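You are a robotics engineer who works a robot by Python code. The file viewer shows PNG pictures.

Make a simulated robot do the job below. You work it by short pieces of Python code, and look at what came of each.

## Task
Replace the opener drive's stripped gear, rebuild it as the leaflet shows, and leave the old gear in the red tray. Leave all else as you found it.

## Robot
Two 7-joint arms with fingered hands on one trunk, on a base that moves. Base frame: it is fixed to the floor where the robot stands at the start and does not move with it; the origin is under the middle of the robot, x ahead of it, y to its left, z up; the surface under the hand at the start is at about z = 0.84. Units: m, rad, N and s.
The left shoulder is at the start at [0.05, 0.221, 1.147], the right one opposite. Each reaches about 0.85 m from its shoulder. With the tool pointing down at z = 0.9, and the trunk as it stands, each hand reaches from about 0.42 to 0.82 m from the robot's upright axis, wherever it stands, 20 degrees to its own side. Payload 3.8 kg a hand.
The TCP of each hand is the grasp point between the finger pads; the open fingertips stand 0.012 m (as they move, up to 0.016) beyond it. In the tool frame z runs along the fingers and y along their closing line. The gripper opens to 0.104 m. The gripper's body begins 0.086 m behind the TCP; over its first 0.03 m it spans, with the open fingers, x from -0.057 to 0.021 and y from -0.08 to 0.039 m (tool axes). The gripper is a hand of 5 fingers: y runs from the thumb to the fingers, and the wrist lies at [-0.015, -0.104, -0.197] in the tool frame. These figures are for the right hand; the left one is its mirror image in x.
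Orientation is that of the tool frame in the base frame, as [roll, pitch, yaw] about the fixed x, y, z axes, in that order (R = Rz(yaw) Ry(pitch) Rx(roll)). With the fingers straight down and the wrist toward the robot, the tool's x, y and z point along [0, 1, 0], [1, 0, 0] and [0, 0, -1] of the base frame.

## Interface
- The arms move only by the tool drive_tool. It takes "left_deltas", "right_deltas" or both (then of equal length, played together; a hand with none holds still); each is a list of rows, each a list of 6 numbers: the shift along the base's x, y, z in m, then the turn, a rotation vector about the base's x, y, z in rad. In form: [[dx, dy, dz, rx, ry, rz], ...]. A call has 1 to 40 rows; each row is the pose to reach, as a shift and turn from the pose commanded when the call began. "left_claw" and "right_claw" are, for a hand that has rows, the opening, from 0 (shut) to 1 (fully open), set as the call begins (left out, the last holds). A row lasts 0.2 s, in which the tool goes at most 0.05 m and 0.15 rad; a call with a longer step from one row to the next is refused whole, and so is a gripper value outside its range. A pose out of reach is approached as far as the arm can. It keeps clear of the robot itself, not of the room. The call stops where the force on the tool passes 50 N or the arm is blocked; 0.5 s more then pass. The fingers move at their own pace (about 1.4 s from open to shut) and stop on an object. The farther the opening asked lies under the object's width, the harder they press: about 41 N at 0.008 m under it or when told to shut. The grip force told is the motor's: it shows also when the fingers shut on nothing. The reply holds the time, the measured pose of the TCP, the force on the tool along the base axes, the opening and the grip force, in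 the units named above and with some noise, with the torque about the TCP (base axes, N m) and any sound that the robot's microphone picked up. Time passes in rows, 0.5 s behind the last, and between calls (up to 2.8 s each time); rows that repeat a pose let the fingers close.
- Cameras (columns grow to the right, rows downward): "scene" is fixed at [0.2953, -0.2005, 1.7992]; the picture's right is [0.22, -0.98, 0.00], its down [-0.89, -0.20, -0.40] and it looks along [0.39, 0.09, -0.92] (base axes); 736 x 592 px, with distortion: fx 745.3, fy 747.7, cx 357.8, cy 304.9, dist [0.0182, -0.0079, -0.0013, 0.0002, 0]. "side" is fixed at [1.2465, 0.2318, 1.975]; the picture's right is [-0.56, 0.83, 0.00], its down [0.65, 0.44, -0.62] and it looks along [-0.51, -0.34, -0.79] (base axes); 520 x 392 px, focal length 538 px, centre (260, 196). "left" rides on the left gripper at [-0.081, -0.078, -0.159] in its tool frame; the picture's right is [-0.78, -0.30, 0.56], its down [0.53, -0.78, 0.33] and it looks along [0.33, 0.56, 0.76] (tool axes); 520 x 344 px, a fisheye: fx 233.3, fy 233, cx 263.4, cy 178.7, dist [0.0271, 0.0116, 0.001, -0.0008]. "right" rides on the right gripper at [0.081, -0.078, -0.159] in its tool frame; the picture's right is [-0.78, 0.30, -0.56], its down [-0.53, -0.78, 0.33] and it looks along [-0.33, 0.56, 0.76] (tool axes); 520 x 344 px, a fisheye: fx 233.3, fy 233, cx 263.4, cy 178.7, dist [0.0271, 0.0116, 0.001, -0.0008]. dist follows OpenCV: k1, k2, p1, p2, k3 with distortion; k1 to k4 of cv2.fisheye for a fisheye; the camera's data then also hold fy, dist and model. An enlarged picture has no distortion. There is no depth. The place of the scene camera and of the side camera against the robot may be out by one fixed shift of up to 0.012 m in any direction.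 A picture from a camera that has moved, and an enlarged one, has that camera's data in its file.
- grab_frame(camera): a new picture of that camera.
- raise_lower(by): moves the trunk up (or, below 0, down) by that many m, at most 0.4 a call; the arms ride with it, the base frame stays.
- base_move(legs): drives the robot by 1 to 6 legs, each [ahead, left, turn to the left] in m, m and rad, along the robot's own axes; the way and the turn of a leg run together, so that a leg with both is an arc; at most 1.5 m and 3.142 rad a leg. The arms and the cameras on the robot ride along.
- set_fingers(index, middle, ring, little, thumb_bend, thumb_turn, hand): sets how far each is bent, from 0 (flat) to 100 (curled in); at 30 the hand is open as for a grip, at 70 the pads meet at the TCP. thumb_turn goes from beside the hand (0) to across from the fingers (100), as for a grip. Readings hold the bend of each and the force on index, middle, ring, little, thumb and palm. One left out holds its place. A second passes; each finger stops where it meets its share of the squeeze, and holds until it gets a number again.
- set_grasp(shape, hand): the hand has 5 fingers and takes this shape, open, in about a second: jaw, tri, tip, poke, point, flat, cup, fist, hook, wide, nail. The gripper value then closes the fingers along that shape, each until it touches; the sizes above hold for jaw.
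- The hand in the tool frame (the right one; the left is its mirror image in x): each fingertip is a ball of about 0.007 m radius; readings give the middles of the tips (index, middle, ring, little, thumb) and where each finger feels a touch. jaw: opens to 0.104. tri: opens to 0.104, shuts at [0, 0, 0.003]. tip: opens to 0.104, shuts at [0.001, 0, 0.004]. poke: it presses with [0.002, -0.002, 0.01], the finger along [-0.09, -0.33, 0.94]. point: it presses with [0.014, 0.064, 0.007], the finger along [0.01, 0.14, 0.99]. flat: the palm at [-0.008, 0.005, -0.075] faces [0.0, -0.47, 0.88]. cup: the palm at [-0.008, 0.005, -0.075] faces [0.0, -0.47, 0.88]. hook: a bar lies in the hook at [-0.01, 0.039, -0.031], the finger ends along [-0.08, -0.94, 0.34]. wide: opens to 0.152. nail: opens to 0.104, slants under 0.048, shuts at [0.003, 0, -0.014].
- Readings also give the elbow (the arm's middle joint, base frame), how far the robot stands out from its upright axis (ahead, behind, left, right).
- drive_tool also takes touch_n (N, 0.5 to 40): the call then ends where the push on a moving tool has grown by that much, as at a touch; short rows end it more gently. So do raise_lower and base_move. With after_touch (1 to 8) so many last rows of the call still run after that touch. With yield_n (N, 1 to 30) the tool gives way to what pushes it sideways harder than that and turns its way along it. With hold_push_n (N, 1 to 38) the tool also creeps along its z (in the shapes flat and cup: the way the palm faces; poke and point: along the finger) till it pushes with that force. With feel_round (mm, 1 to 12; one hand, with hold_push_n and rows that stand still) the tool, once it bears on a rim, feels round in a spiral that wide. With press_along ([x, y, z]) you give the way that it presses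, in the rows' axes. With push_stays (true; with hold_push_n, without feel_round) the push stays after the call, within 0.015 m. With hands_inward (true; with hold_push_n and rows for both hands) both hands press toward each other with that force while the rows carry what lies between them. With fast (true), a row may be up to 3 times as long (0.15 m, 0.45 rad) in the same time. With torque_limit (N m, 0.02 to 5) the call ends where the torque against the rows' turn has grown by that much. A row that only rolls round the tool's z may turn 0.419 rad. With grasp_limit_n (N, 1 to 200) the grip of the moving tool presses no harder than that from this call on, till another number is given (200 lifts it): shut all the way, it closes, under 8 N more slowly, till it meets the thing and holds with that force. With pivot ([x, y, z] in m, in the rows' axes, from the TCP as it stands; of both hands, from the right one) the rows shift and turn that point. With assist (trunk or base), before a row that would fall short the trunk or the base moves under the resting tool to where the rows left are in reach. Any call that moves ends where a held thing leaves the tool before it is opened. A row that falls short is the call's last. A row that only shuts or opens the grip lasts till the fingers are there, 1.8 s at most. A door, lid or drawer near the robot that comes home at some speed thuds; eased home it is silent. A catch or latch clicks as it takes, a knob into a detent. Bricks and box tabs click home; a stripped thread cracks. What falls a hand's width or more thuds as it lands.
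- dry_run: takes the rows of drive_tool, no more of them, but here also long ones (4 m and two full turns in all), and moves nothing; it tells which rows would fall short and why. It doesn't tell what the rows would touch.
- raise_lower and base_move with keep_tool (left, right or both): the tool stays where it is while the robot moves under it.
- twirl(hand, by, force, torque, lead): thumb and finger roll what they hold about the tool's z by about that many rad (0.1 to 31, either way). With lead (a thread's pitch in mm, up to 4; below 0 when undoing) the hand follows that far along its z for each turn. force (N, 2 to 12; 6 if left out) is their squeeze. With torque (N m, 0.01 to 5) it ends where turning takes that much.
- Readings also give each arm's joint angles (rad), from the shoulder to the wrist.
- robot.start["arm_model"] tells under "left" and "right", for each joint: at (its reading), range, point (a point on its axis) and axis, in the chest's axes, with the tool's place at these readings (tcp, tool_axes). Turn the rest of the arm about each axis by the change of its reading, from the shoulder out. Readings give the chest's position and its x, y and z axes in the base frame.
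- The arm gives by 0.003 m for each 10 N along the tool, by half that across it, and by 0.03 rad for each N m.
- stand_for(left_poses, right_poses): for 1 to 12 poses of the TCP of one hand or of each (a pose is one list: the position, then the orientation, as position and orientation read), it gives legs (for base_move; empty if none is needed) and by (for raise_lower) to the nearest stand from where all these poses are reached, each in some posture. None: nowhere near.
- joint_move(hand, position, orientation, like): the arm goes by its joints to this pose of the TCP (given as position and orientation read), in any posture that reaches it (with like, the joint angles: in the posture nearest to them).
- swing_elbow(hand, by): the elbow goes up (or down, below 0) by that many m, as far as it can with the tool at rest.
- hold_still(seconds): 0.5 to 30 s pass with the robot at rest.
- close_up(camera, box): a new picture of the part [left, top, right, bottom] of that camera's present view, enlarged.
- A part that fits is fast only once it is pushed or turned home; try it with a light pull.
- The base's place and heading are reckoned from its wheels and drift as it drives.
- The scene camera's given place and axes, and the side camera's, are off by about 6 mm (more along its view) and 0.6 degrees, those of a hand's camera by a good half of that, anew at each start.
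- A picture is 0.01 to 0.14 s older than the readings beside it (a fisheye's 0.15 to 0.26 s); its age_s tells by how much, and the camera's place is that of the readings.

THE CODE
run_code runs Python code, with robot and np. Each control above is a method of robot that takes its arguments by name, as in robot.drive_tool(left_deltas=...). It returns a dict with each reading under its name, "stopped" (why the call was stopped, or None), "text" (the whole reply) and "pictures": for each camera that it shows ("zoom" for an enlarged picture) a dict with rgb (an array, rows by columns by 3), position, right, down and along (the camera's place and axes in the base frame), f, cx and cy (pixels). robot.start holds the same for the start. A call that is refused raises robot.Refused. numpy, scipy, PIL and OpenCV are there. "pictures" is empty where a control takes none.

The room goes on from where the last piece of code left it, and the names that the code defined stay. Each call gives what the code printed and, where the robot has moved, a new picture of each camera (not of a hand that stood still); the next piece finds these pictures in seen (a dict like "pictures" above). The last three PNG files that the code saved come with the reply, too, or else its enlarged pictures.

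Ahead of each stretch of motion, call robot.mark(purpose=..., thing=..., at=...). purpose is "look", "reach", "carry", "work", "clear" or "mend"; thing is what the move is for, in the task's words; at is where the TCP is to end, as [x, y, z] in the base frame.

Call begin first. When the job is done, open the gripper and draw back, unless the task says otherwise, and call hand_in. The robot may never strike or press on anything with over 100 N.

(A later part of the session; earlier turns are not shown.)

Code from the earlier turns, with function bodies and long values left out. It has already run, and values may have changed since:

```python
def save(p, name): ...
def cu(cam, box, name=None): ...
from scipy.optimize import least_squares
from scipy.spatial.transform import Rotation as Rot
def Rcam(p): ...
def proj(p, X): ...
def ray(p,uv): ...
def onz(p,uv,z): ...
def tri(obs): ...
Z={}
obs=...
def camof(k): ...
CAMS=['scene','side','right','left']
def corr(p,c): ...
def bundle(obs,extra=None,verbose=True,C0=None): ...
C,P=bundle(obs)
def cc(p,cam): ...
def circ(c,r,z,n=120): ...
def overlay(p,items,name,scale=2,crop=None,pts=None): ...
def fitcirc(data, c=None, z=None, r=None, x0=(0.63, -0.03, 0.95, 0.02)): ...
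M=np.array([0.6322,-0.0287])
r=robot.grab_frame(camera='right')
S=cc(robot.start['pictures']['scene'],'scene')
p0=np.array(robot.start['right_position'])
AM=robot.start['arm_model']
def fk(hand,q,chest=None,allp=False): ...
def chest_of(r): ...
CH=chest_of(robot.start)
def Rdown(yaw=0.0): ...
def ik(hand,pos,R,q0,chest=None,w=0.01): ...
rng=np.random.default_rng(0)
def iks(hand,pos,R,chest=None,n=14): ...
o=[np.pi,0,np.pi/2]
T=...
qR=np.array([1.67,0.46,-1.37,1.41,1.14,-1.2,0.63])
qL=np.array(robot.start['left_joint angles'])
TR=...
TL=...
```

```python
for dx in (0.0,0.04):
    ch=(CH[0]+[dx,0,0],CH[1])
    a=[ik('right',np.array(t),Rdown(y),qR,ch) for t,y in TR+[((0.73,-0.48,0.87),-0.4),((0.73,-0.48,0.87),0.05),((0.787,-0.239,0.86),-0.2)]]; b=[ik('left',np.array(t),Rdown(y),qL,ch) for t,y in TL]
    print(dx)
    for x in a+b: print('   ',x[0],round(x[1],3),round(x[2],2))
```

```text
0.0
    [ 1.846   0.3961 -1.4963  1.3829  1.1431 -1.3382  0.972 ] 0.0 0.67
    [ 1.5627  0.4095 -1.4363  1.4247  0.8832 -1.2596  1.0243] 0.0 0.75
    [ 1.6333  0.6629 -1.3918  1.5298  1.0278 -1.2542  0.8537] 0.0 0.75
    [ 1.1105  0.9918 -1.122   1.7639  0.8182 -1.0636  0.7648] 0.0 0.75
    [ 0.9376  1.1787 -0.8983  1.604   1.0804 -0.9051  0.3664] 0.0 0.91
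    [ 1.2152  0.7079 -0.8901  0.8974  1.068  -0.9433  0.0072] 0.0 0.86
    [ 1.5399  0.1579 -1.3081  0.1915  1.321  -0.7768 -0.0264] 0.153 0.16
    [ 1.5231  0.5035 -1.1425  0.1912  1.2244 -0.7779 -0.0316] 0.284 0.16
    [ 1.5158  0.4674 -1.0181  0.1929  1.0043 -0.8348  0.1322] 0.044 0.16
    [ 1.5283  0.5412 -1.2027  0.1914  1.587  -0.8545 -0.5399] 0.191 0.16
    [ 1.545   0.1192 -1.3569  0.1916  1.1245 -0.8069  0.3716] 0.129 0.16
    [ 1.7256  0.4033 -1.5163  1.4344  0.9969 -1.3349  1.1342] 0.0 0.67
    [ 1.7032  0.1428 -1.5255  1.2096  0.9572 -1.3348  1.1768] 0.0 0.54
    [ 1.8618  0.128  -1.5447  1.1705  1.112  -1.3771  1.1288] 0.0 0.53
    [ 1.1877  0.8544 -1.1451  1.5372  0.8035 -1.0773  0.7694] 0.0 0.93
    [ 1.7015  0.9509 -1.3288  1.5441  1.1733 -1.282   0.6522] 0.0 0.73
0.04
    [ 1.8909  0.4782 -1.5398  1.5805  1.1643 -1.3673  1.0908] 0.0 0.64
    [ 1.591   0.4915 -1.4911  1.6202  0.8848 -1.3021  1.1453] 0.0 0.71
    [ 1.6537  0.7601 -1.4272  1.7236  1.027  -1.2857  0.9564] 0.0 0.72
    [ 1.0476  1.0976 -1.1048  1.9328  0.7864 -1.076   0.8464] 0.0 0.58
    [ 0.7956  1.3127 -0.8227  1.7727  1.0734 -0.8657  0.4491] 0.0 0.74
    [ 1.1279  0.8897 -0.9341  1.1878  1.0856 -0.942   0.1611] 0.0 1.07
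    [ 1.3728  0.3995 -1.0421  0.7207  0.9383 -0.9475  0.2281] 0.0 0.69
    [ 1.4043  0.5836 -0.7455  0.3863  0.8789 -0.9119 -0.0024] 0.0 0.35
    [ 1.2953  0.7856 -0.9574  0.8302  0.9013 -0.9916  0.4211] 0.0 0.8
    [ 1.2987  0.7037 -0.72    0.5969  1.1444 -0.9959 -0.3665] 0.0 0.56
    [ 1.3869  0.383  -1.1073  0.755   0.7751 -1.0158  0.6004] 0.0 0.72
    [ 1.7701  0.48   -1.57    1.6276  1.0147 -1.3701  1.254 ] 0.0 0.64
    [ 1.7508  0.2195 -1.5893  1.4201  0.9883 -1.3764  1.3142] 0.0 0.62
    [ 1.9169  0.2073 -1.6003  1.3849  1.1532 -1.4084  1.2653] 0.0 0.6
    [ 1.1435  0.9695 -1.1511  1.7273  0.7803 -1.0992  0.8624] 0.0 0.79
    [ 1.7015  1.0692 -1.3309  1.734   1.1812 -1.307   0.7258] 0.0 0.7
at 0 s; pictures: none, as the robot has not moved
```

```python
LOG=[]
def show(r,h):
    print('stopped:',r['stopped'],'| t',r['t'])
    print(h,'pos',r[h+'_position'],'ori',r[h+'_orientation'],'F',r[h+'_force'],'T',r[h+'_ft_torque'],'w',r[h+'_width'],'ff',r[h+'_finger forces'])
    print('  tips',r[h+'_fingertips'],'bend',r[h+'_bend'])
robot.mark(purpose='reach',thing='purple cap of the opener drive',at=[0.536,0.159,1.024])
r=robot.base_move(legs=[[0.08,0,0]]); LOG.append(r); print(r['text'])
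r=robot.set_grasp(shape='tri',hand='left'); LOG.append(r); print(r['text'])
```

```text
t: 1.4
left_position: [0.5343, 0.1593, 1.0248]
left_orientation: [3.138, 0.001, 1.568]
left_force: [0.0, 0.6, 0.1]
left_ft_torque: [0.0, -0.02, -0.05]
left_width: 0.1038
left_finger_force: 0.0
left_shape: jaw
left_bend: [30.0, 30.0, 30.0, 30.0, 30.0, 97.0]
left_finger forces: [0.0, 0.1, 0.0, 0.0, 0.0, 0.0]
left_fingertips: [[-0.0056, 0.0584, 0.0031], [0.0114, 0.058, 0.0041], [0.0274, 0.0602, 0.0007], [0.0437, 0.0564, -0.0193], [0.0, -0.059, 0.0021]]
left_joint angles: [1.051, 0.799, -0.611, 2.285, 0.852, -1.878, 0.942]
left_elbow: [0.3149, 0.4182, 1.0335]
right_position: [0.5459, -0.2413, 1.0867]
right_orientation: [3.141, 0.0, 1.568]
right_force: [-0.5, 0.3, -0.5]
right_ft_torque: [-0.01, -0.05, 0.0]
right_width: 0.1036
right_finger_force: 0.1
right_shape: jaw
right_bend: [30.0, 30.0, 30.0, 30.0, 30.0, 97.0]
right_finger forces: [0.0, 0.1, 0.0, 0.0, 0.1, 0.0]
right_fingertips: [[0.0058, 0.0575, 0.0028], [-0.0115, 0.0587, 0.0046], [-0.0283, 0.0593, -0.0001], [-0.0435, 0.0571, -0.0193], [-0.0003, -0.0594, 0.0018]]
right_joint angles: [-0.023, 2.154, 0.442, 2.169, 1.67, -0.986, 0.923]
right_elbow: [0.1839, -0.4529, 1.3132]
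trunk travel left (down, up): [-0.225, 0.231]
robot x, y, heading: [0.0783, -0.0003, -0.002]
stands out: [0.542, 0.36, 0.494, 0.538]
chest position: [0.0867, 0.0003, 1.1512]
chest axes: [[0.9903, -0.001, -0.1389], [0.001, 1.0, 0.0], [0.1389, -0.0001, 0.9903]]
t: 2.4
left_position: [0.5351, 0.1589, 1.0245]
left_orientation: [3.14, 0.001, 1.57]
left_force: [-1.0, 0.5, 0.4]
left_ft_torque: [0.01, 0.02, -0.01]
left_width: 0.1018
left_finger_force: 0.1
left_shape: tri
left_bend: [31.0, 30.0, 93.0, 92.0, 30.0, 97.0]
left_finger forces: [0.0, 0.1, 0.1, 0.0, 0.0, 0.1]
left_fingertips: [[-0.0088, 0.0578, 0.0028], [0.0081, 0.0587, 0.0035], [0.0253, -0.0071, -0.0536], [0.0359, -0.0086, -0.0541], [0.0, -0.059, 0.0021]]
left_joint angles: [1.052, 0.799, -0.611, 2.285, 0.852, -1.878, 0.942]
left_elbow: [0.3149, 0.4182, 1.0335]
right_position: [0.5477, -0.2408, 1.0849]
right_orientation: [-3.139, -0.002, 1.568]
right_force: [-1.0, -0.2, 1.0]
right_ft_torque: [-0.06, 0.04, 0.0]
right_width: 0.1036
right_finger_force: 0.0
right_shape: jaw
right_bend: [30.0, 30.0, 30.0, 30.0, 30.0, 97.0]
right_finger forces: [0.0, 0.0, 0.0, 0.1, 0.1, 0.0]
right_fingertips: [[0.0058, 0.0575, 0.0028], [-0.0115, 0.0587, 0.0046], [-0.0283, 0.0593, -0.0001], [-0.0435, 0.0571, -0.0193], [-0.0003, -0.0594, 0.0018]]
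right_joint angles: [-0.023, 2.154, 0.443, 2.169, 1.672, -0.986, 0.923]
right_elbow: [0.1839, -0.4529, 1.3132]
trunk travel left (down, up): [-0.225, 0.231]
robot x, y, heading: [0.0784, -0.0003, -0.002]
stands out: [0.544, 0.36, 0.494, 0.538]
chest position: [0.0905, 0.0011, 1.1528]
chest axes: [[0.99, -0.001, -0.1412], [0.001, 1.0, 0.0], [0.1412, -0.0002, 0.99]]
at 2 s; pictures: scene, right, left, side
```

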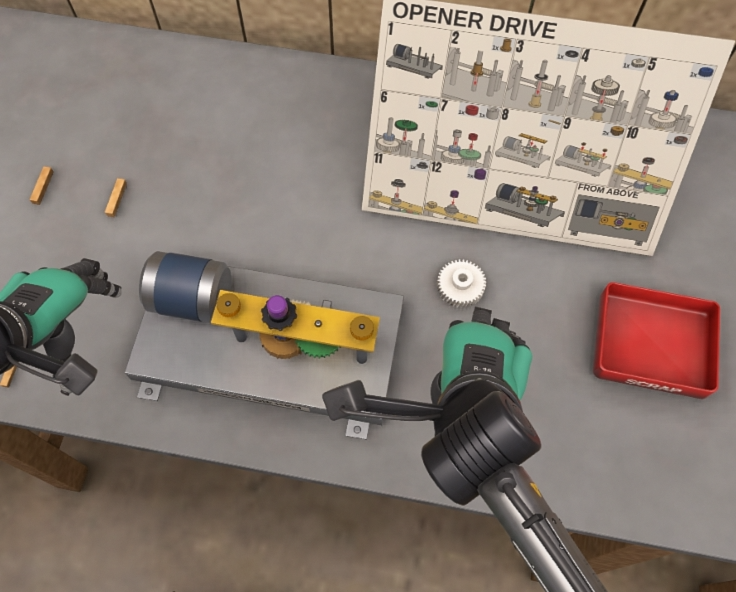

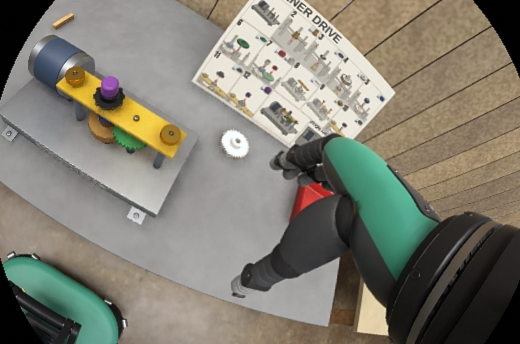

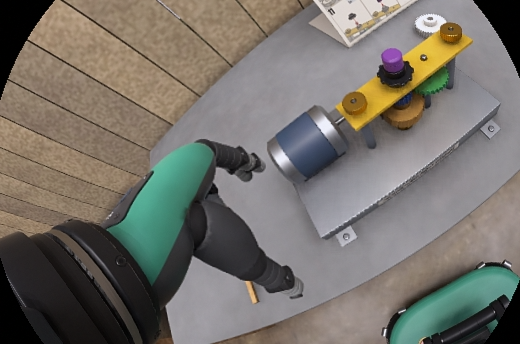

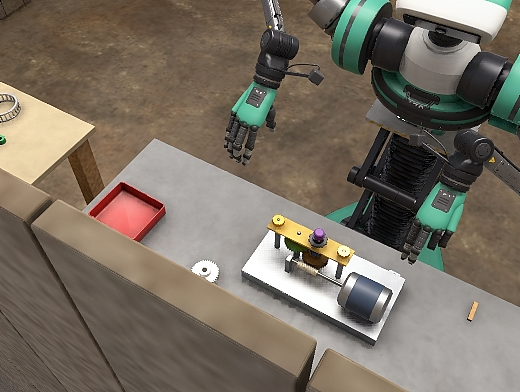

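```python
CH=chest_of(r)
Z['r6']=cu('right',[50,55,200,175],'a.png')
Z['l6']=cu('left',[330,10,485,140],'b.png')
Z['l7']=cu('left',[225,135,315,315],'c.png')
for k in ['r6','l6','l7']: print(k,{a:(v if a!='rgb' else v.shape) for a,v in Z[k].items()})
for k,c in (('r6','right'),('l6','left')):
    print(k,{n:np.round(proj(cc(Z[k],c),P[n])[0],1).tolist() for n in ['NL','NR','ID','CAP','PFL','PNL','PFR','PNR','G','BFR']})
```

```text
r6 {'position': array([ 0.468 , -0.1596,  1.2438]), 'right': array([ 0.2954, -0.7775,  0.5551]), 'down': array([-0.7785, -0.5328, -0.332 ]), 'along': array([ 0.5538, -0.3341, -0.7626]), 'f': 464.7, 'cx': 649.1, 'cy': 452.0, 'age_s': 0.175, 'rgb': (520, 520, 3)}
l6 {'position': array([0.4567, 0.0806, 1.1831]), 'right': array([-0.2965, -0.7754, -0.5575]), 'down': array([-0.7769,  0.5353, -0.3315]), 'along': array([ 0.5555,  0.3348, -0.7612]), 'f': 263.6, 'cx': -45.5, 'cy': 565.1, 'age_s': 0.191, 'rgb': (520, 520, 3)}
l7 {'position': array([0.4567, 0.0806, 1.1831]), 'right': array([-0.2965, -0.7754, -0.5575]), 'down': array([-0.7769,  0.5353, -0.3315]), 'along': array([ 0.5555,  0.3348, -0.7612]), 'f': 606.2, 'cx': 239.9, 'cy': 116.6, 'age_s': 0.191, 'rgb': (520, 520, 3)}
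r6 {'NL': [142.8, 163.5], 'NR': [457.3, 353.1], 'ID': [368.3, 311.1], 'CAP': [278.5, 213.2], 'PFL': [145.7, 142.5], 'PNL': [68.7, 185.1], 'PFR': [492.3, 357.0], 'PNR': [462.0, 405.9], 'G': [600.1, 374.2], 'BFR': [520.0, 361.9]}
l6 {'NL': [66.4, 467.4], 'NR': [270.4, 311.2], 'ID': [190.4, 383.2], 'CAP': [131.9, 391.2], 'PFL': [41.7, 477.0], 'PNL': [67.1, 503.6], 'PFR': [261.0, 306.4], 'PNR': [324.8, 318.5], 'G': [225.7, 303.3], 'BFR': [190.8, 363.9]}
at 2 s; pictures: a.png, b.png, c.png
```

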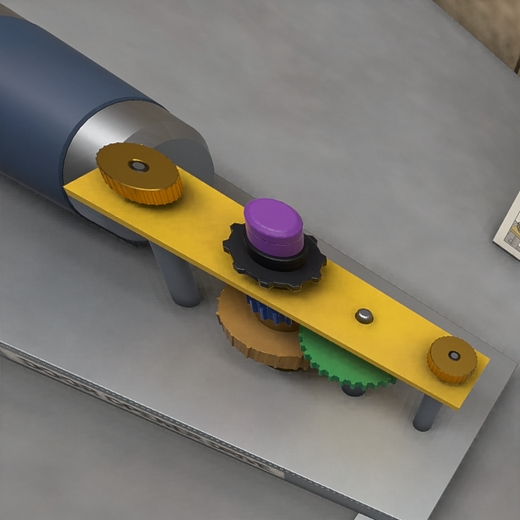

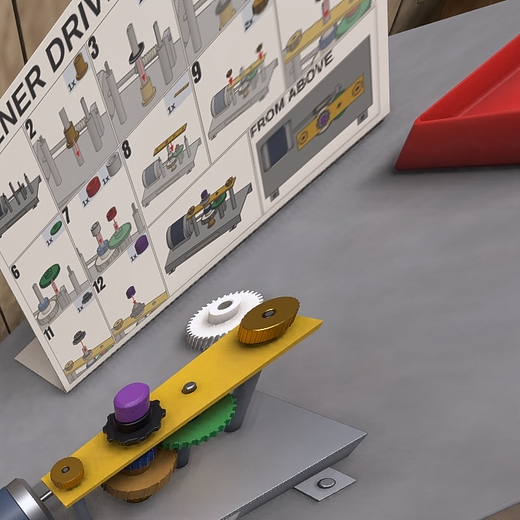

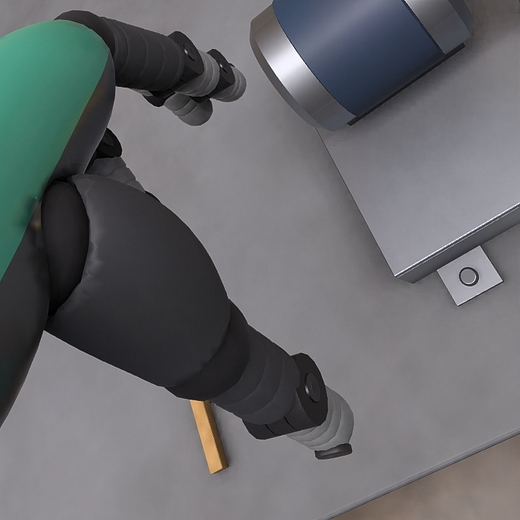

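```python
YAW=0.0476
def Rof(o): return Rot.from_euler('xyz',o).as_matrix()
CMD={'left':[np.array([0.535,0.159,1.0245]),Rof([3.140,0.001,1.569])],'right':[np.array([0.5477,-0.2410,1.0853]),Rof([3.1425,-0.001,1.568])]}
LAST={'r':r}
def smooth(pts,rad):
    pts=[np.array(p,float) for p in pts]; out=[pts[0]]
    for i in range(1,len(pts)-1):
        a,b,c=pts[i-1],pts[i],pts[i+1]
        rr=rad[i-1] if np.ndim(rad) else rad
        la,lc=np.linalg.norm(a-b),np.linalg.norm(c-b)
        if la<1e-6 or lc<1e-6: continue
        p=b+(a-b)/la*min(rr,la*(0.5 if i>1 else 1)); q=b+(c-b)/lc*min(rr,lc*(0.5 if i<len(pts)-2 else 1))
        for t in np.linspace(0,1,12): out.append((1-t)**2*p+2*t*(1-t)*b+t*t*q)
    out.append(pts[-1]); return np.array(out)
def mkrows(h,wps,R=None,v=0.04,v0=0.012,v1=0.006,rad=0.03,acc=0.010,n=None):
    p0,R0=CMD[h]
    pl=smooth([p0]+list(wps),rad); s=np.r_[0,np.cumsum(np.linalg.norm(np.diff(pl,axis=0),axis=1))]; L=s[-1]
    rv=np.zeros(3) if R is None else Rot.from_matrix(R@R0.T).as_rotvec()
    g=np.linspace(0,L,400); vv=np.minimum(v,np.minimum(np.sqrt(v0**2+2*acc*g),np.sqrt(v1**2+2*acc*(L-g))))
    tt=np.r_[0,np.cumsum(np.diff(g)/(0.5*(vv[1:]+vv[:-1])))]
    N=max(1,int(np.ceil(tt[-1])),int(np.ceil(np.linalg.norm(rv)/0.08)),n or 1)
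    rows=[]
    for k in range(1,N+1):
        sk=np.interp(tt[-1]*k/N,tt,g) if L>1e-9 else 0
        p=np.array([np.interp(sk,s,pl[:,j]) for j in range(3)]); f=sk/L if L>1e-3 else k/N
        rows.append([float(x) for x in np.r_[p-p0,rv*f]])
    return rows
def sync(h,r): CMD[h]=[np.array(r[h+'_position'],float),Rof(r[h+'_orientation'])]
def drive(h,rows,claw=None,quiet=False,**kw):
    a={h+'_deltas':rows}
    if claw is not None: a[h+'_claw']=float(np.clip(claw/0.104,0,1))
    r=robot.drive_tool(**a,**kw); LOG.append(r); LAST['r']=r
    if r['stopped'] or 'hold_push_n' in kw:
        CMD[h][0]=np.array(r[h+'_position'],float)
    else:
        CMD[h]=[CMD[h][0]+np.array(rows[-1][:3]),Rot.from_rotvec(rows[-1][3:]).as_matrix()@CMD[h][1]]
    if not quiet:
        show(r,h); print('  cmd',CMD[h][0],'q',r[h+'_joint angles'])
        ex=[l for l in r['text'].split('\n') if not any(l.startswith(x) for x in ('left_','right_','t:','trunk travel','robot x','stands out','chest'))]
        if ex: print('  TEXT:',ex)
    return r
def go(h,wps,R=None,claw=None,v=0.04,v0=0.012,v1=0.006,rad=0.03,n=None,**kw):
    return drive(h,mkrows(h,wps,R,v,v0,v1,rad,n=n),claw,**kw)
rows=mkrows('left',[(0.60,0.06,1.045),(M[0],M[1],1.045),(M[0],M[1],1.028)],Rdown(YAW),rad=0.02)
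print(len(rows),robot.dry_run(left_deltas=rows)['text'])
robot.mark(purpose='reach',thing='purple cap',at=[M[0],M[1],0.999])
r=drive('left',rows,claw=0.040)
```

```text
9 every row is in reach
left fingertips at the last pose, as now bent (base frame): [[0.69, -0.035, 1.025], [0.69, -0.017, 1.024], [0.624, -0.003, 1.081], [0.621, 0.007, 1.083], [0.573, -0.031, 1.026]]
stopped: None | t 4.6
left pos [0.6321, -0.0298, 1.0264] ori [-3.138, -0.003, 1.618] F [0.5, -0.2, -0.7] T [0.01, -0.01, 0.0] w 0.0389 ff [0.1, 0.1, 0.1, 0.1, 0.0, 0.0]
  tips [[-0.0084, 0.0265, 0.0042], [0.0089, 0.027, 0.0034], [0.0244, -0.0071, -0.0548], [0.037, -0.008, -0.0617], [-0.0004, -0.0282, 0.0026]] bend [54.0, 55.0, 95.0, 96.0, 55.0, 100.0]
  cmd [ 0.6322 -0.0287  1.028 ] q [1.466, 0.213, -1.07, 1.613, 0.684, -1.791, 1.112]
  TEXT: ["left joints allow a turn about the tool's z of: [2.269, -1.571]"]
at 5 s; pictures: scene, left, side
```

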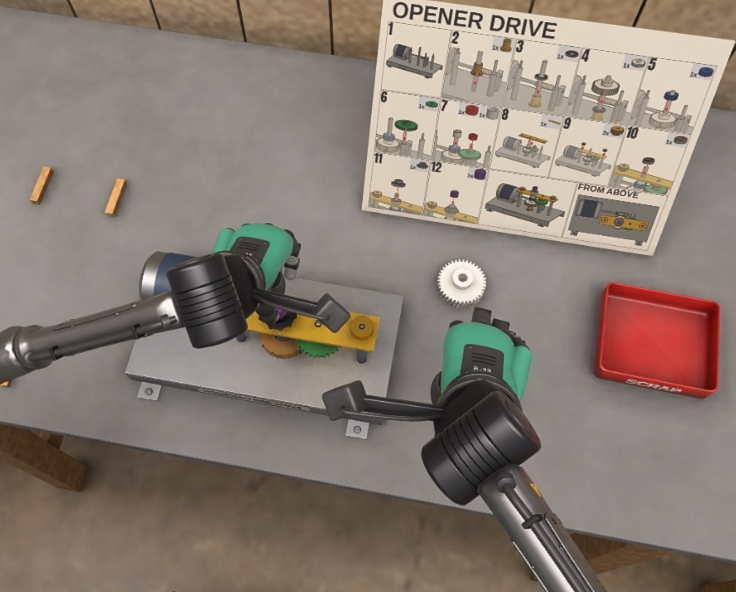

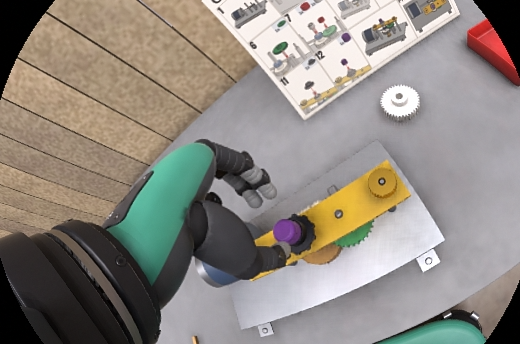

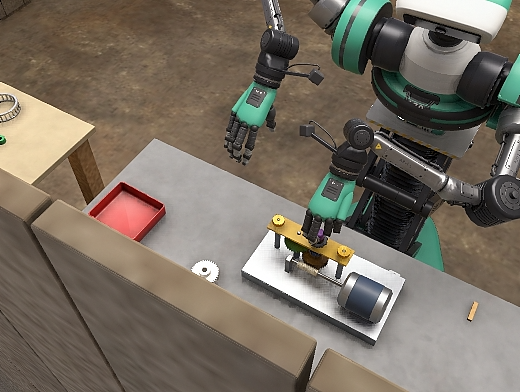

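```python
Z['l8']=cu('left',[225,165,335,275],'a.png')
Z['l9']=cu('left',[320,135,450,285],'b.png')
Z['r7']=cu('right',[70,40,150,125],'c.png')
def tool_pose(r,h): return np.array(r[h+'_position']),Rof(r[h+'_orientation'])
for k in ['l8','l9']:
    print(k,{a:(v if a!='rgb' else v.shape) for a,v in Z[k].items()})
    print(k,{n:np.round(proj(cc(Z[k],'left'),P[n])[0],1).tolist() for n in ['NL','NR','ID','CAP','PFR','PNR','BFR','BNR','FR']})
p,R=tool_pose(r,'left')
print(proj(cc(Z['l8'],'left'),[p+R@np.array(t) for t in r['left_fingertips']]))
print(R.T@(Z['l8']['position']-p))
```

```text
l8 {'position': array([ 0.5599, -0.1136,  1.1852]), 'right': array([-0.2614, -0.7869, -0.5589]), 'down': array([-0.8011,  0.5   , -0.3291]), 'along': array([ 0.5384,  0.3616, -0.7611]), 'f': 1018.3, 'cx': 179.0, 'cy': 61.5, 'age_s': 0.174, 'rgb': (520, 520, 3)}
l8 {'NL': [113.3, 417.2], 'NR': [750.9, 63.7], 'ID': [522.0, 209.7], 'CAP': [267.3, 282.9], 'PFR': [779.7, -39.9], 'PNR': [928.1, 130.8], 'BFR': [726.7, -135.6], 'BNR': [1194.7, 393.5], 'FR': [1082.5, 503.4]}
l9 {'position': array([ 0.5599, -0.1136,  1.1852]), 'right': array([-0.2614, -0.7869, -0.5589]), 'down': array([-0.8011,  0.5   , -0.3291]), 'along': array([ 0.5384,  0.3616, -0.7611]), 'f': 608.8, 'cx': -145.3, 'cy': 144.0, 'age_s': 0.174, 'rgb': (520, 520, 3)}
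l9 {'NL': [-184.6, 356.7], 'NR': [196.6, 145.3], 'ID': [59.8, 232.6], 'CAP': [-92.5, 276.4], 'PFR': [213.8, 83.4], 'PNR': [302.6, 185.4], 'BFR': [182.1, 26.2], 'BNR': [462.0, 342.5], 'FR': [394.9, 408.2]}
[[ 208.9502  129.4127]
 [ 141.14    168.6777]
 [ -99.3318  309.6952]
 [-190.7737  346.1573]
 [ 264.992   404.0943]]
[-0.0798 -0.0766 -0.1588]
at 5 s; pictures: a.png, b.png, c.png
```

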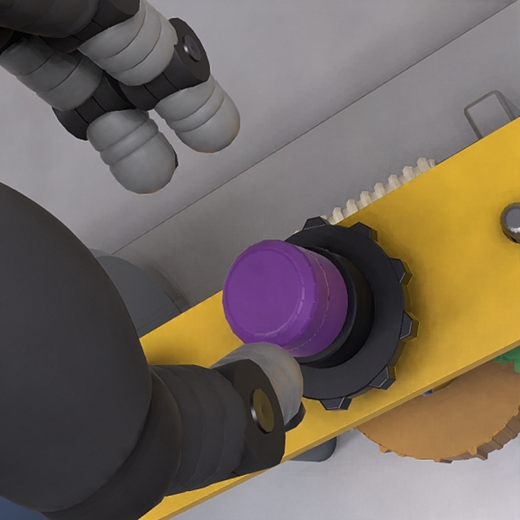

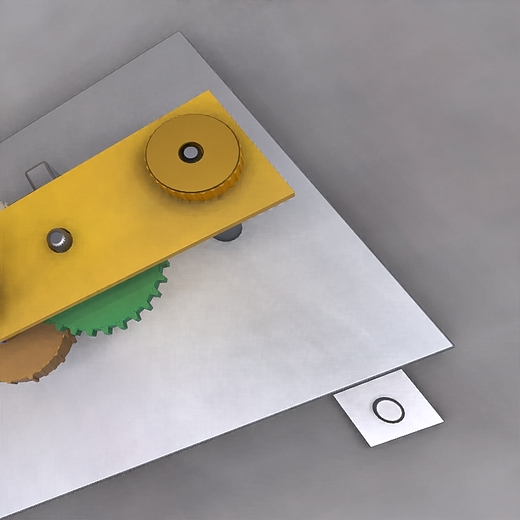

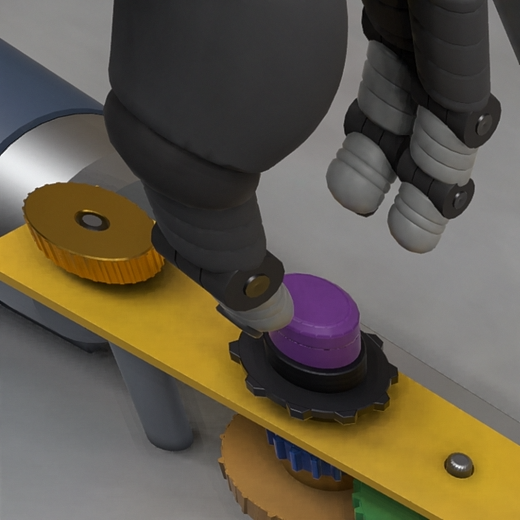

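```python
Z['l10']=cu('left',[235,172,295,218],'a.png')
Z['l11']=cu('left',[255,215,315,275],'b.png')
Z['sd5']=cu('side',[278,195,365,260],'c.png')
for k in ['l10','l11']: print(k,Z[k]['f'],proj(cc(Z[k],'left'),[p+R@np.array(t) for t in r['left_fingertips']])[[0,1,4]])
print(proj(cc(Z['r7'],'right'),[p+R@np.array(t) for t in r['left_fingertips']])[[0,1,4]])
print(proj(cc(Z['sd5'],'side'),[p+R@np.array(t) for t in r['left_fingertips']])[[0,1,4]])
for x in [robot.start]+LOG:
    for h in ('left','right'):
        if h in x['pictures']:
            q=x['pictures'][h]; pp,RR=tool_pose(x,h)
            print(h,RR.T@(q['position']-pp),(Rcam(q)@RR).ravel())
```

```text
l10 1939.8 [[302.9533 251.1695]
 [173.779  325.967 ]
 [409.7095 774.4214]]
l11 1817.5 [[ 132.3562 -164.4869]
 [  11.3261  -94.4052]
 [ 232.3817  325.7751]]
[[407.5868 224.3116]
 [348.7877 180.1403]
 [247.8933 296.3817]]
[[193.4479 231.9057]
 [236.2848 252.2965]
 [283.0808 131.2508]]
left [-0.0789 -0.0772 -0.1588] [-0.7751 -0.2975  0.5574  0.5359 -0.7769  0.3305  0.3347  0.5549  0.7616]
right [ 0.0814 -0.0795 -0.1583] [-0.7754  0.2973 -0.5571 -0.536  -0.7763  0.3317 -0.3339  0.5558  0.7612]
at 5 s; pictures: a.png, b.png, c.png
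```

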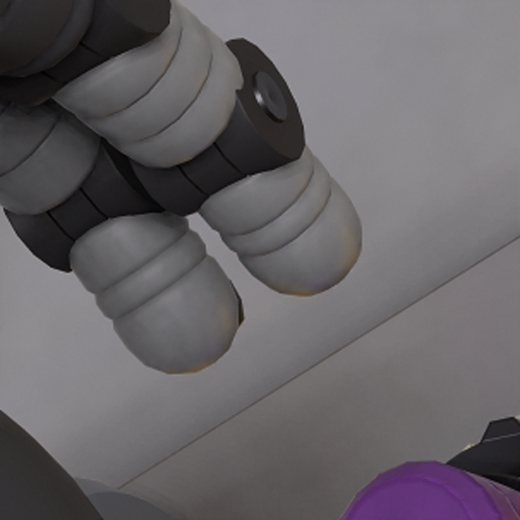

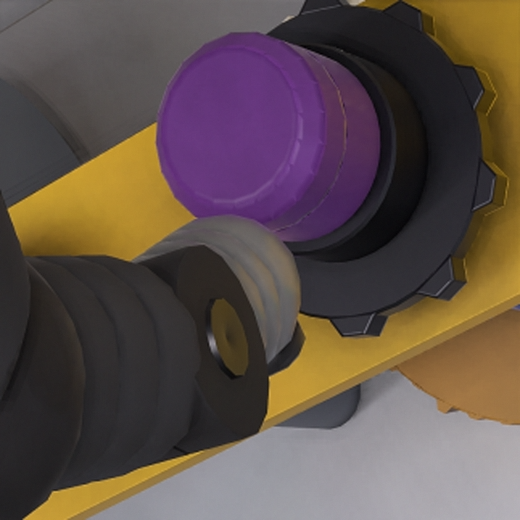

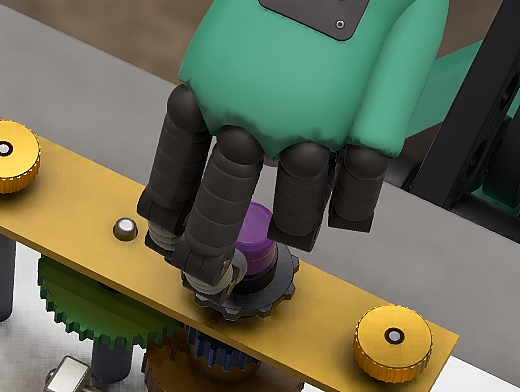

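```python
def add(n,k,uv): obs.setdefault(n,[]).append((k,uv))
for n,uv in dict(NR=(191,152),ID=(57,239),PFR=(209,91),PNR=(295,194),BFR=(179,32),BNR=(453,346),FR=(389,409),FRa=(370,447),FRb=(443,421)).items(): add(n,'l9',uv)
add('CAP','l11',(229,128))
for n,uv in dict(NL=(139,166),NR=(454.5,355.5),ID=(365,314),PNL=(64,187),PFR=(490,360),PNR=(459,405)).items(): add(n,'r6',uv)
for n,uv in dict(NL=(66,469),NR=(269,313),ID=(190,385),PNR=(323,321),G=(225,305),BNR=(367,433),FR=(327,482)).items(): add(n,'l6',uv)
add('FL','l7',(468,276)); add('BNL','l7',(394,276)); add('NL','r7',(92,220)); add('ID','r7',(460,461))
OLD={'r1','r2','r3','r4','r5','l1','l2','l3','l4','l5'}
tipsW=[p+R@np.array(t) for t in r['left_fingertips']]
KNOWN=[(tipsW[0],'l10',(302,236),6),(tipsW[1],'l10',(177,311),6),(tipsW[0],'r7',(416,226),4),(tipsW[1],'r7',(357,186),4)]
def grp(k): return camof(k)+str(np.round(Z[k]['position'],4).tolist())
def bundle2(obs,KNOWN,extra=None,verbose=True):
    names=list(obs)
    X0=[P[n] if n in P else tri([(Z[a],uv) for a,uv in obs[n]])[0] for n in names]
    ks=sorted({a for n in names for a,_ in obs[n]}|{k[1] for k in KNOWN})
    G=sorted({grp(k) for k in ks if camof(k) in('left','right')})
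    o1=27;o2=o1+6*len(G)
    def unpack(v): return {c:v[6*i:6*i+6] for i,c in enumerate(CAMS)}, v[24:27], {g:v[o1+6*i:o1+6*i+6] for i,g in enumerate(G)}, {n:v[o2+3*i:o2+3*i+3] for i,n in enumerate(names)}
    def pics(C,W,GG):
        Q={}
        for a in ks:
            q=corr(Z[a],C[camof(a)]+(GG[grp(a)] if camof(a) in('left','right') else 0))
            if a in OLD:
                Rz=Rot.from_euler('z',W[2]).as_matrix()
                q['position']=Rz@q['position']+[W[0],W[1],0]
                for x in('right','down','along'): q[x]=Rz@q[x]
            Q[a]=q
        return Q
    def res(v):
        C,W,GG,P=unpack(v); Q=pics(C,W,GG); r=[]
        for n in names:
            for a,uv in obs[n]: r+=list((proj(Q[a],P[n])[0]-uv)/(2.5 if n=='CAP' else 1.0))
        for X,a,uv,s in KNOWN: r+=list((proj(Q[a],X)[0]-uv)/s)
        for c in CAMS:
            s=(0.008,0.008) if c in('scene','side') else (0.0025,0.005)
            r+=list(C[c][:3]/s[0])+list(C[c][3:]/s[1])
        r+=list(W/[0.002,0.002,0.003])
        for g in G: r+=list(GG[g][:3]/0.0004)+list(GG[g][3:]/0.001)
        for g in (['PFL','PNL','PFR','PNR'],['NL','NR'],['FL','FR'],['BNL','BNR','BFR'],['FLa','FLb','FRa','FRb'],['S2a','S2b','S2c','S2d']):
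            z=np.array([P[n][2] for n in g]); r+=list((z-z.mean())/0.0002)
        if extra: r+=list(extra(C,P))
        return np.array(r)
    s=least_squares(res,np.r_[np.ravel([C[c] for c in CAMS]),np.zeros(3+6*len(G)),np.ravel(X0)],loss='soft_l1',f_scale=1.5,x_scale=0.001)
    C2,W,GG,P2=unpack(s.x); Q=pics(C2,W,GG)
    sd=np.sqrt(np.diag(np.linalg.inv(s.jac.T@s.jac)))
    if verbose:
        for c in CAMS: print(c,C2[c])
        print('W',W); 
        for g in G: print(g,GG[g])
        for i,n in enumerate(names):
            print(n,P2[n],'sd',sd[o2+3*i:o2+3*i+3],[ (a,np.round(e,1).tolist()) for a,uv in obs[n] for e in [proj(Q[a],P2[n])[0]-uv] if np.abs(e).max()>1.5])
        for X,a,uv,s_ in KNOWN: print('known',a,np.round(proj(Q[a],X)[0]-uv,1))
    return C2,P2,Q
C2,P2,Q=bundle2(obs,KNOWN)
```

```text
scene [ 0.0066 -0.0079  0.0105  0.0038 -0.0095 -0.0094]
side [-0.0001  0.0031  0.0005 -0.0013  0.0026  0.0052]
right [-0.004   0.0013 -0.0002 -0.0041 -0.0042  0.0006]
left [-0.0014 -0.0014 -0.0035 -0.0082  0.0002 -0.0014]
W [-0.0013  0.0006  0.0005]
left[0.3781, 0.0799, 1.1825] [-0.     -0.      0.0002 -0.0001 -0.0006 -0.0003]
left[0.4567, 0.0806, 1.1831] [0.0001 0.0001 0.0001 0.0002 0.0001 0.0002]
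left[0.5599, -0.1136, 1.1852] [-0.0001 -0.0001 -0.0006 -0.0002  0.0005  0.    ]
right[0.3902, -0.1606, 1.2442] [-0.0001  0.0003  0.0001 -0.0008 -0.0002 -0.0001]
right[0.4679, -0.1595, 1.2438] [ 0.0001 -0.0001  0.      0.0002  0.0002  0.    ]
right[0.468, -0.1596, 1.2438] [-0.     -0.0002 -0.0001  0.0004 -0.0002  0.0001]
NL [0.6257 0.0362 0.9758] sd [0.0012 0.001  0.0018] []
NR [ 0.634  -0.1271  0.9757] sd [0.0012 0.001  0.0018] []
ID [ 0.6314 -0.0737  0.9643] sd [0.0012 0.001  0.0018] [('sc1', [-0.1, 1.7]), ('l1', [-1.5, -0.9])]
CAP [ 0.6291 -0.0263  1.0006] sd [0.0012 0.001  0.0019] [('sc1', [-1.4, 2.9]), ('sd1', [-0.7, 1.8]), ('r1', [2.6, -0.8]), ('l1', [-1.5, -2.2])]
PFL [0.6468 0.0554 0.9605] sd [0.0012 0.0011 0.0018] []
PNL [0.6025 0.0528 0.9606] sd [0.0012 0.0011 0.0018] [('l1', [-1.6, 0.6])]
PFR [ 0.6567 -0.1441  0.9604] sd [0.0012 0.001  0.0018] [('sd1', [-0.5, -1.7])]
PNR [ 0.6127 -0.1462  0.9605] sd [0.0012 0.001  0.0018] [('sc2', [-2.8, -1.2]), ('r1', [0.9, 3.1]), ('r6', [-0.1, 2.7])]
BFR [ 0.7362 -0.1621  0.8635] sd [0.0014 0.001  0.002 ] [('r1', [2.2, -4.3])]
FL [0.5324 0.1408 0.8399] sd [0.0013 0.0013 0.002 ] []
FR [ 0.5467 -0.1417  0.8399] sd [0.0012 0.001  0.002 ] [('l9', [-0.7, 1.6])]
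FLa [0.5219 0.1542 0.8361] sd [0.0013 0.0013 0.002 ] []
FLb [0.5236 0.1264 0.836 ] sd [0.0013 0.0013 0.002 ] [('l2', [0.2, -1.6])]
FRa [ 0.5361 -0.1285  0.836 ] sd [0.0012 0.001  0.002 ] []
FRb [ 0.538  -0.1562  0.8361] sd [0.0012 0.001  0.002 ] []
BNL [0.5437 0.1711 0.8635] sd [0.0013 0.0013 0.002 ] []
BNR [ 0.561  -0.171   0.8635] sd [0.0012 0.001  0.002 ] []
G [ 0.783  -0.2358  0.862 ] sd [0.0015 0.0011 0.002 ] []
S2a [0.8349 0.2986 0.8441] sd [0.0019 0.0017 0.0023] []
S2b [0.8359 0.2873 0.844 ] sd [0.0019 0.0017 0.0023] []
S2c [0.7759 0.2837 0.844 ] sd [0.0018 0.0017 0.0023] []
S2d [0.7753 0.2954 0.8441] sd [0.0018 0.0017 0.0023] []
known l10 [2.3 0.6]
known l10 [-0.8 -0.1]
known r7 [-0.4  0.9]
known r7 [ 0.4 -3.1]
at 5 s; pictures: none, as the robot has not moved
```

```python
C,P=C2,P2
YAW=0.0508
M=np.array([0.6289,-0.0263]); I=np.array([0.6313,-0.0737]); NL=P['NL'][:2].copy(); NR=P['NR'][:2].copy()
MS={'left':[],'right':[]}
def mount_add(r,h,pic=None):
    q=pic if pic is not None else robot.grab_frame(camera=h)['pictures'][h]
    pp,RR=tool_pose(r,h); MS[h].append((RR.T@(q['position']-pp),Rcam(q)@RR)); return q
def mount(h):
    return np.mean([m[0] for m in MS[h]],0), Rot.from_matrix([m[1] for m in MS[h]]).mean().as_matrix()
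def tp(h,q=None):
    if q is None: q=robot.grab_frame(camera=h)['pictures'][h]
    t,Rm=mount(h); RR=Rot.from_matrix(Rcam(q).T@Rm).as_matrix()
    return q['position']-RR@t,RR
for h in MS:
    mount_add(robot.start,h,robot.start['pictures'][h]); mount_add(LOG[1],h,Z['l6' if h=='left' else 'r6']); mount_add(LOG[2],h,Z['l8' if h=='left' else 'r7'])
    print(h,[m[0] for m in MS[h]], tp(h)[0], LOG[2][h+'_position'])
ey=np.array([np.cos(YAW),np.sin(YAW),0]); ex=np.array([-np.sin(YAW),np.cos(YAW),0])
def at(xy,z,dy=0.0,dx=0.0): return np.array([xy[0],xy[1],z])+dy*ey+dx*ex
# re-seat my record of the commanded pose on the measured one
CMD['left'][0]=tp('left')[0]
r=go('left',[at(M,1.012,-0.001),at(M,0.996,-0.001)],Rdown(YAW),v=0.012,v0=0.008,v1=0.004,rad=0.008)
mount_add(r,'left'); print(tp('left')[0])
Z['t']=cu('left',[225,165,335,275],'a.png'); cu('right',[70,40,150,125],'b.png');
```

```text
left [array([-0.0789, -0.0772, -0.1588]), array([-0.0785, -0.0781, -0.1586]), array([-0.0798, -0.0766, -0.1588])] [ 0.6333 -0.0307  1.0265] [0.6321, -0.0298, 1.0264]
right [array([ 0.0814, -0.0795, -0.1583]), array([ 0.0813, -0.0803, -0.1585]), array([ 0.081 , -0.0802, -0.1586])] [ 0.5473 -0.2407  1.0851] [0.5475, -0.2407, 1.085]
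stopped: None | t 5.6
left pos [0.6271, -0.0245, 0.9977] ori [-3.141, -0.005, 1.618] F [0.4, -0.3, 0.5] T [-0.01, -0.02, 0.0] w 0.039 ff [0.1, 0.0, 0.1, 0.0, 0.0, 0.0]
  tips [[-0.0084, 0.0265, 0.0042], [0.0089, 0.027, 0.0034], [0.0244, -0.0071, -0.0548], [0.037, -0.008, -0.0617], [-0.0004, -0.0282, 0.0026]] bend [54.0, 55.0, 95.0, 96.0, 55.0, 100.0]
  cmd [ 0.6279 -0.0264  0.996 ] q [1.421, 0.26, -1.11, 1.672, 0.668, -1.756, 1.148]
  TEXT: ["left joints allow a turn about the tool's z of: [2.443, -1.745]"]
[ 0.6269 -0.025   0.9984]
at 6 s; pictures: scene, left, side, a.png, b.png
```

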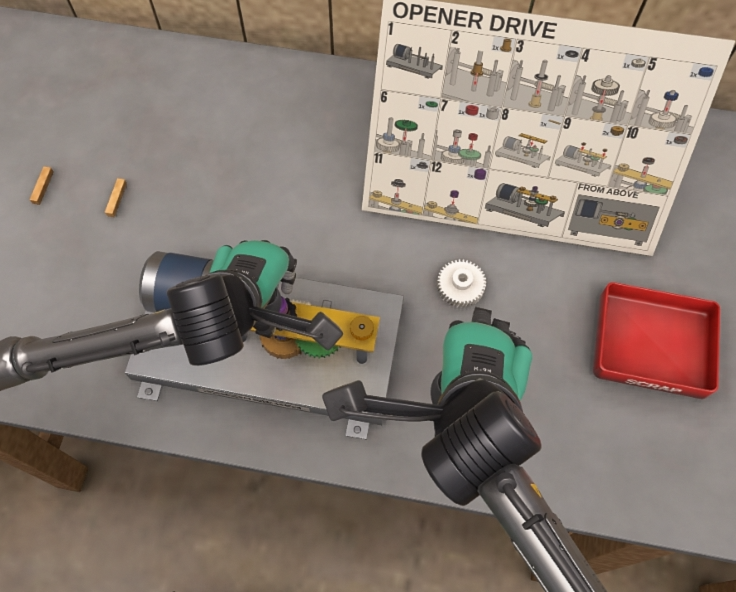

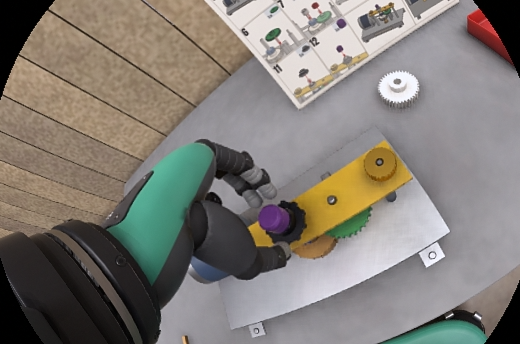

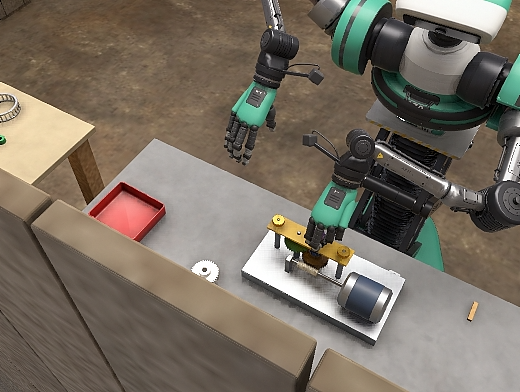

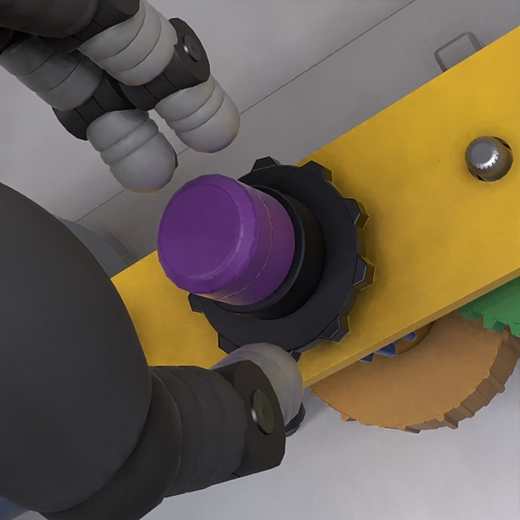

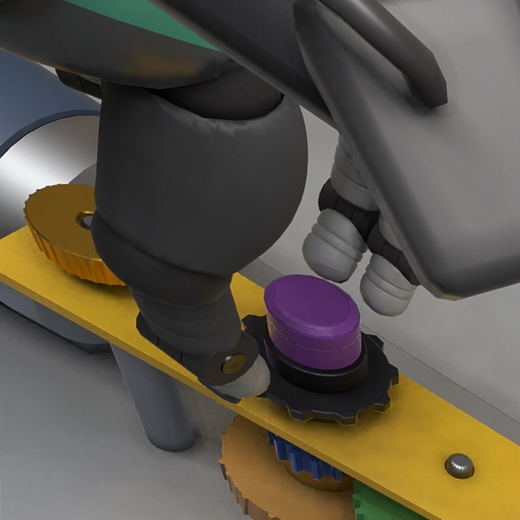

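```python
CMD['left'][0]=np.array([0.6269,-0.0245,0.9976])
MS['left'].pop(2)
rows=mkrows('left',[at(M,0.996,-0.001)],n=1)
r=drive('left',rows+[rows[-1]]*2,claw=0.0,grasp_limit_n=25)
mount_add(r,'left'); print(tp('left')[0], r['left_finger_force'])
print(r['text'])
Z['t']=cu('left',[225,165,335,275],'a.png'); cu('right',[70,40,150,125],'b.png');
```

```text
stopped: None | t 6.7
left pos [0.6277, -0.0268, 0.9965] ori [-3.141, -0.005, 1.618] F [1.3, -0.8, 0.4] T [0.0, -0.01, 0.01] w 0.0156 ff [0.9, 1.2, 0.0, 0.0, 0.8, 0.0]
  tips [[-0.0089, 0.0152, 0.0042], [0.009, 0.0141, 0.0049], [0.0244, -0.0071, -0.0548], [0.037, -0.008, -0.0617], [0.0, -0.0193, 0.0027]] bend [63.0, 64.0, 95.0, 96.0, 62.0, 100.0]
  cmd [ 0.6279 -0.0264  0.996 ] q [1.421, 0.255, -1.112, 1.665, 0.665, -1.752, 1.148]
  TEXT: ["left joints allow a turn about the tool's z of: [2.443, -1.571]"]
[ 0.6276 -0.0277  0.9961] 7.3
t: 6.7
left_position: [0.6277, -0.0268, 0.9965]
left_orientation: [-3.141, -0.005, 1.618]
left_force: [1.3, -0.8, 0.4]
left_mean force: [0.49, -0.15, 0.35]
left_ft_torque: [0.0, -0.01, 0.01]
left_width: 0.0156
left_finger_force: 7.3
left_shape: tri
left_bend: [63.0, 64.0, 95.0, 96.0, 62.0, 100.0]
left_finger forces: [0.9, 1.2, 0.0, 0.0, 0.8, 0.0]
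left_fingertips: [[-0.0089, 0.0152, 0.0042], [0.009, 0.0141, 0.0049], [0.0244, -0.0071, -0.0548], [0.037, -0.008, -0.0617], [0.0, -0.0193, 0.0027]]
left_touch: [[-0.0073, 0.01, 0.0061], [0.0054, 0.0092, 0.006], -, -, [-0.0007, -0.0135, 0.0066]]
left_joint angles: [1.421, 0.255, -1.112, 1.665, 0.665, -1.752, 1.148]
left_elbow: [0.4082, 0.2696, 1.0787]
right_position: [0.5476, -0.2408, 1.0849]
right_orientation: [-3.139, -0.002, 1.568]
right_force: [-0.8, -0.3, 0.5]
right_mean force: [0.09, -0.12, 0.14]
right_ft_torque: [-0.02, 0.0, -0.03]
right_width: 0.1036
right_finger_force: 0.0
right_shape: jaw
right_bend: [30.0, 30.0, 30.0, 30.0, 30.0, 97.0]
right_finger forces: [0.0, 0.0, 0.0, 0.1, 0.1, 0.0]
right_fingertips: [[0.0058, 0.0575, 0.0028], [-0.0115, 0.0587, 0.0046], [-0.0283, 0.0593, -0.0001], [-0.0435, 0.0571, -0.0193], [-0.0003, -0.0594, 0.0018]]
right_joint angles: [-0.021, 2.154, 0.443, 2.169, 1.674, -0.988, 0.923]
right_elbow: [0.1821, -0.4581, 1.3136]
left joints allow a turn about the tool's z of: [2.443, -1.571]
trunk travel left (down, up): [-0.225, 0.231]
robot x, y, heading: [0.0784, -0.0003, -0.002]
stands out: [0.601, 0.36, 0.338, 0.538]
chest position: [0.0902, 0.0008, 1.1524]
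chest axes: [[0.9899, -0.0009, -0.1418], [0.001, 1.0, 0.0001], [0.1418, -0.0002, 0.9899]]
at 7 s; pictures: scene, left, side, a.png, b.png
```

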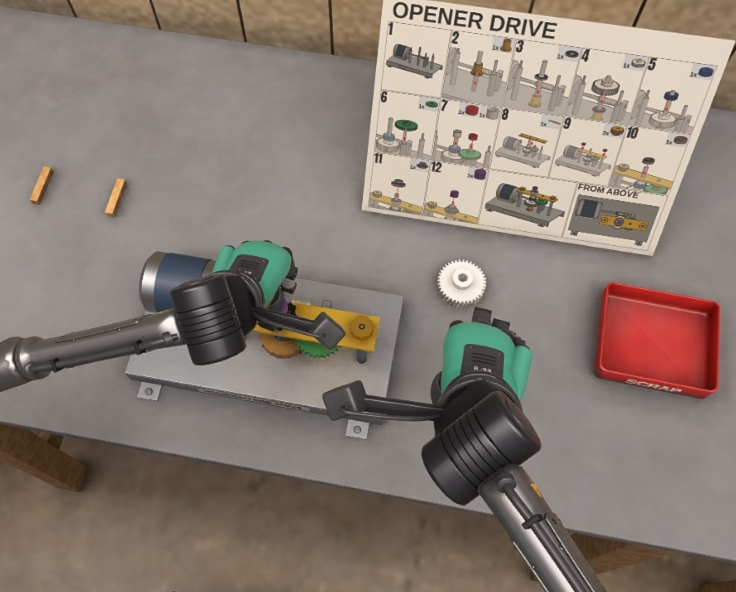

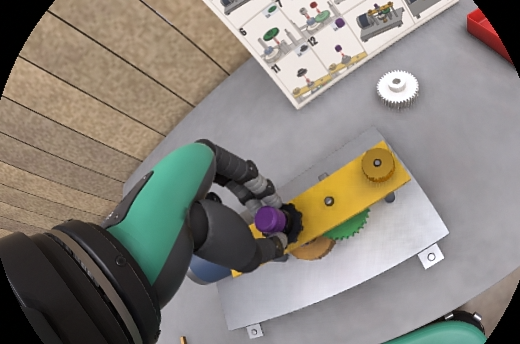

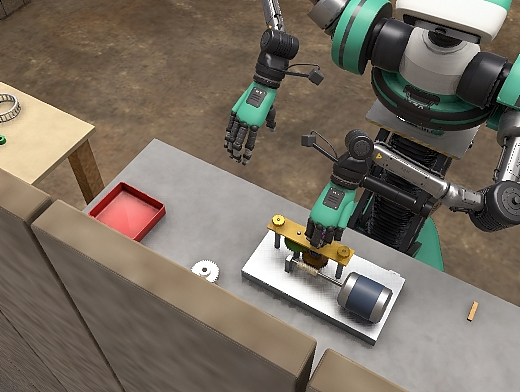

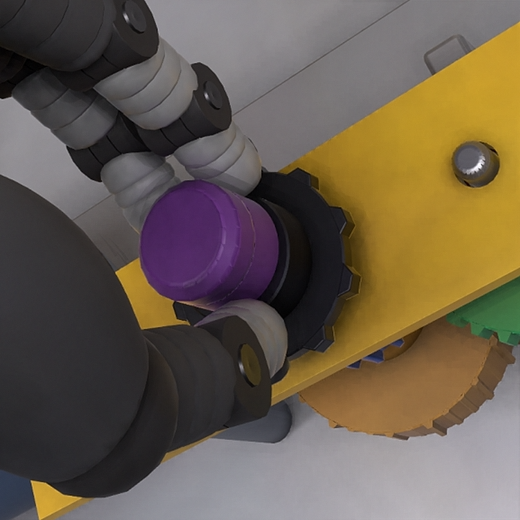

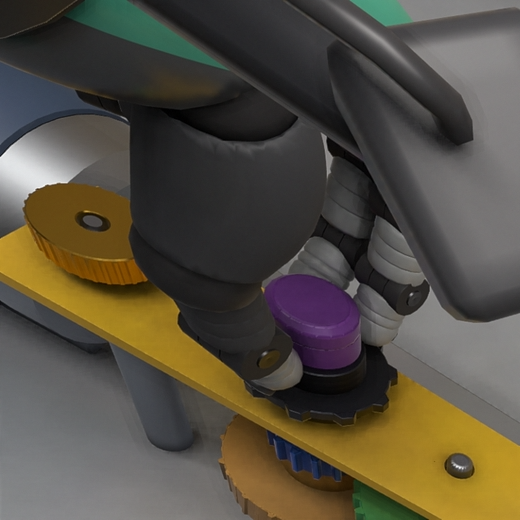

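```python
def ctr3(r,h):
    T=np.array(r[h+'_fingertips'])[[0,1,4]]
    A=2*(T[1:,:2]-T[0,:2]); b=(T[1:,:2]**2).sum(1)-(T[0,:2]**2).sum(); c=np.linalg.solve(A,b)
    pp,RR=tool_pose(r,h); w=pp+RR@np.r_[c,T[:,2].mean()]
    return np.round(c,4),round(float(np.linalg.norm(T[0,:2]-c)),4),np.round(w,4)
print(ctr3(r,'left'))
REC={'cap_grip':CMD['left'][0].copy()}
robot.mark(purpose='work',thing='pull the purple cap off the shaft',at=list(at(M,1.024,-0.001)))
zs=[0,0,0.001,0.003,0.005,0.008,0.012,0.016,0.020,0.024,0.027,0.028]
r=drive('left',[[0,0,z,0,0,0] for z in zs])
mount_add(r,'left'); print(tp('left')[0], r['left_finger_force'], ctr3(r,'left'), r.get('left_touch'))
Z['cap1']=cu('left',[225,165,335,275],'a.png'); cu('right',[70,40,150,125],'b.png');
```

```text
(array([-0.0009, -0.0011]), 0.0182, array([ 0.6266, -0.0278,  0.9926]))
stopped: None | t 9.4
left pos [0.6276, -0.0273, 1.0244] ori [-3.14, -0.005, 1.618] F [-1.0, 0.4, -0.6] T [0.03, 0.0, -0.02] w 0.0126 ff [11.2, 5.5, 0.0, 0.1, 15.6, 0.1]
  tips [[-0.0095, 0.0138, 0.0032], [0.0089, 0.0106, 0.0044], [0.0252, -0.0039, -0.0653], [0.037, -0.0062, -0.0695], [0.0029, -0.0153, 0.0023]] bend [64.0, 67.0, 100.0, 100.0, 62.0, 100.0]
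  cmd [ 0.6279 -0.0264  1.024 ] q [1.463, 0.234, -1.079, 1.644, 0.693, -1.792, 1.126]
  TEXT: ["left joints allow a turn about the tool's z of: [2.443, -1.571]", 'heard: pop']
[ 0.6277 -0.0273  1.0234] 17.4 (array([-0.0025, -0.0004]), 0.0158, array([ 0.6273, -0.0298,  1.0211])) [[-0.0093, 0.0095, 0.0038], [0.0061, 0.0082, 0.0023], None, None, [0.0007, -0.0109, 0.0011]]
at 9 s; pictures: scene, left, side, a.png, b.png
```

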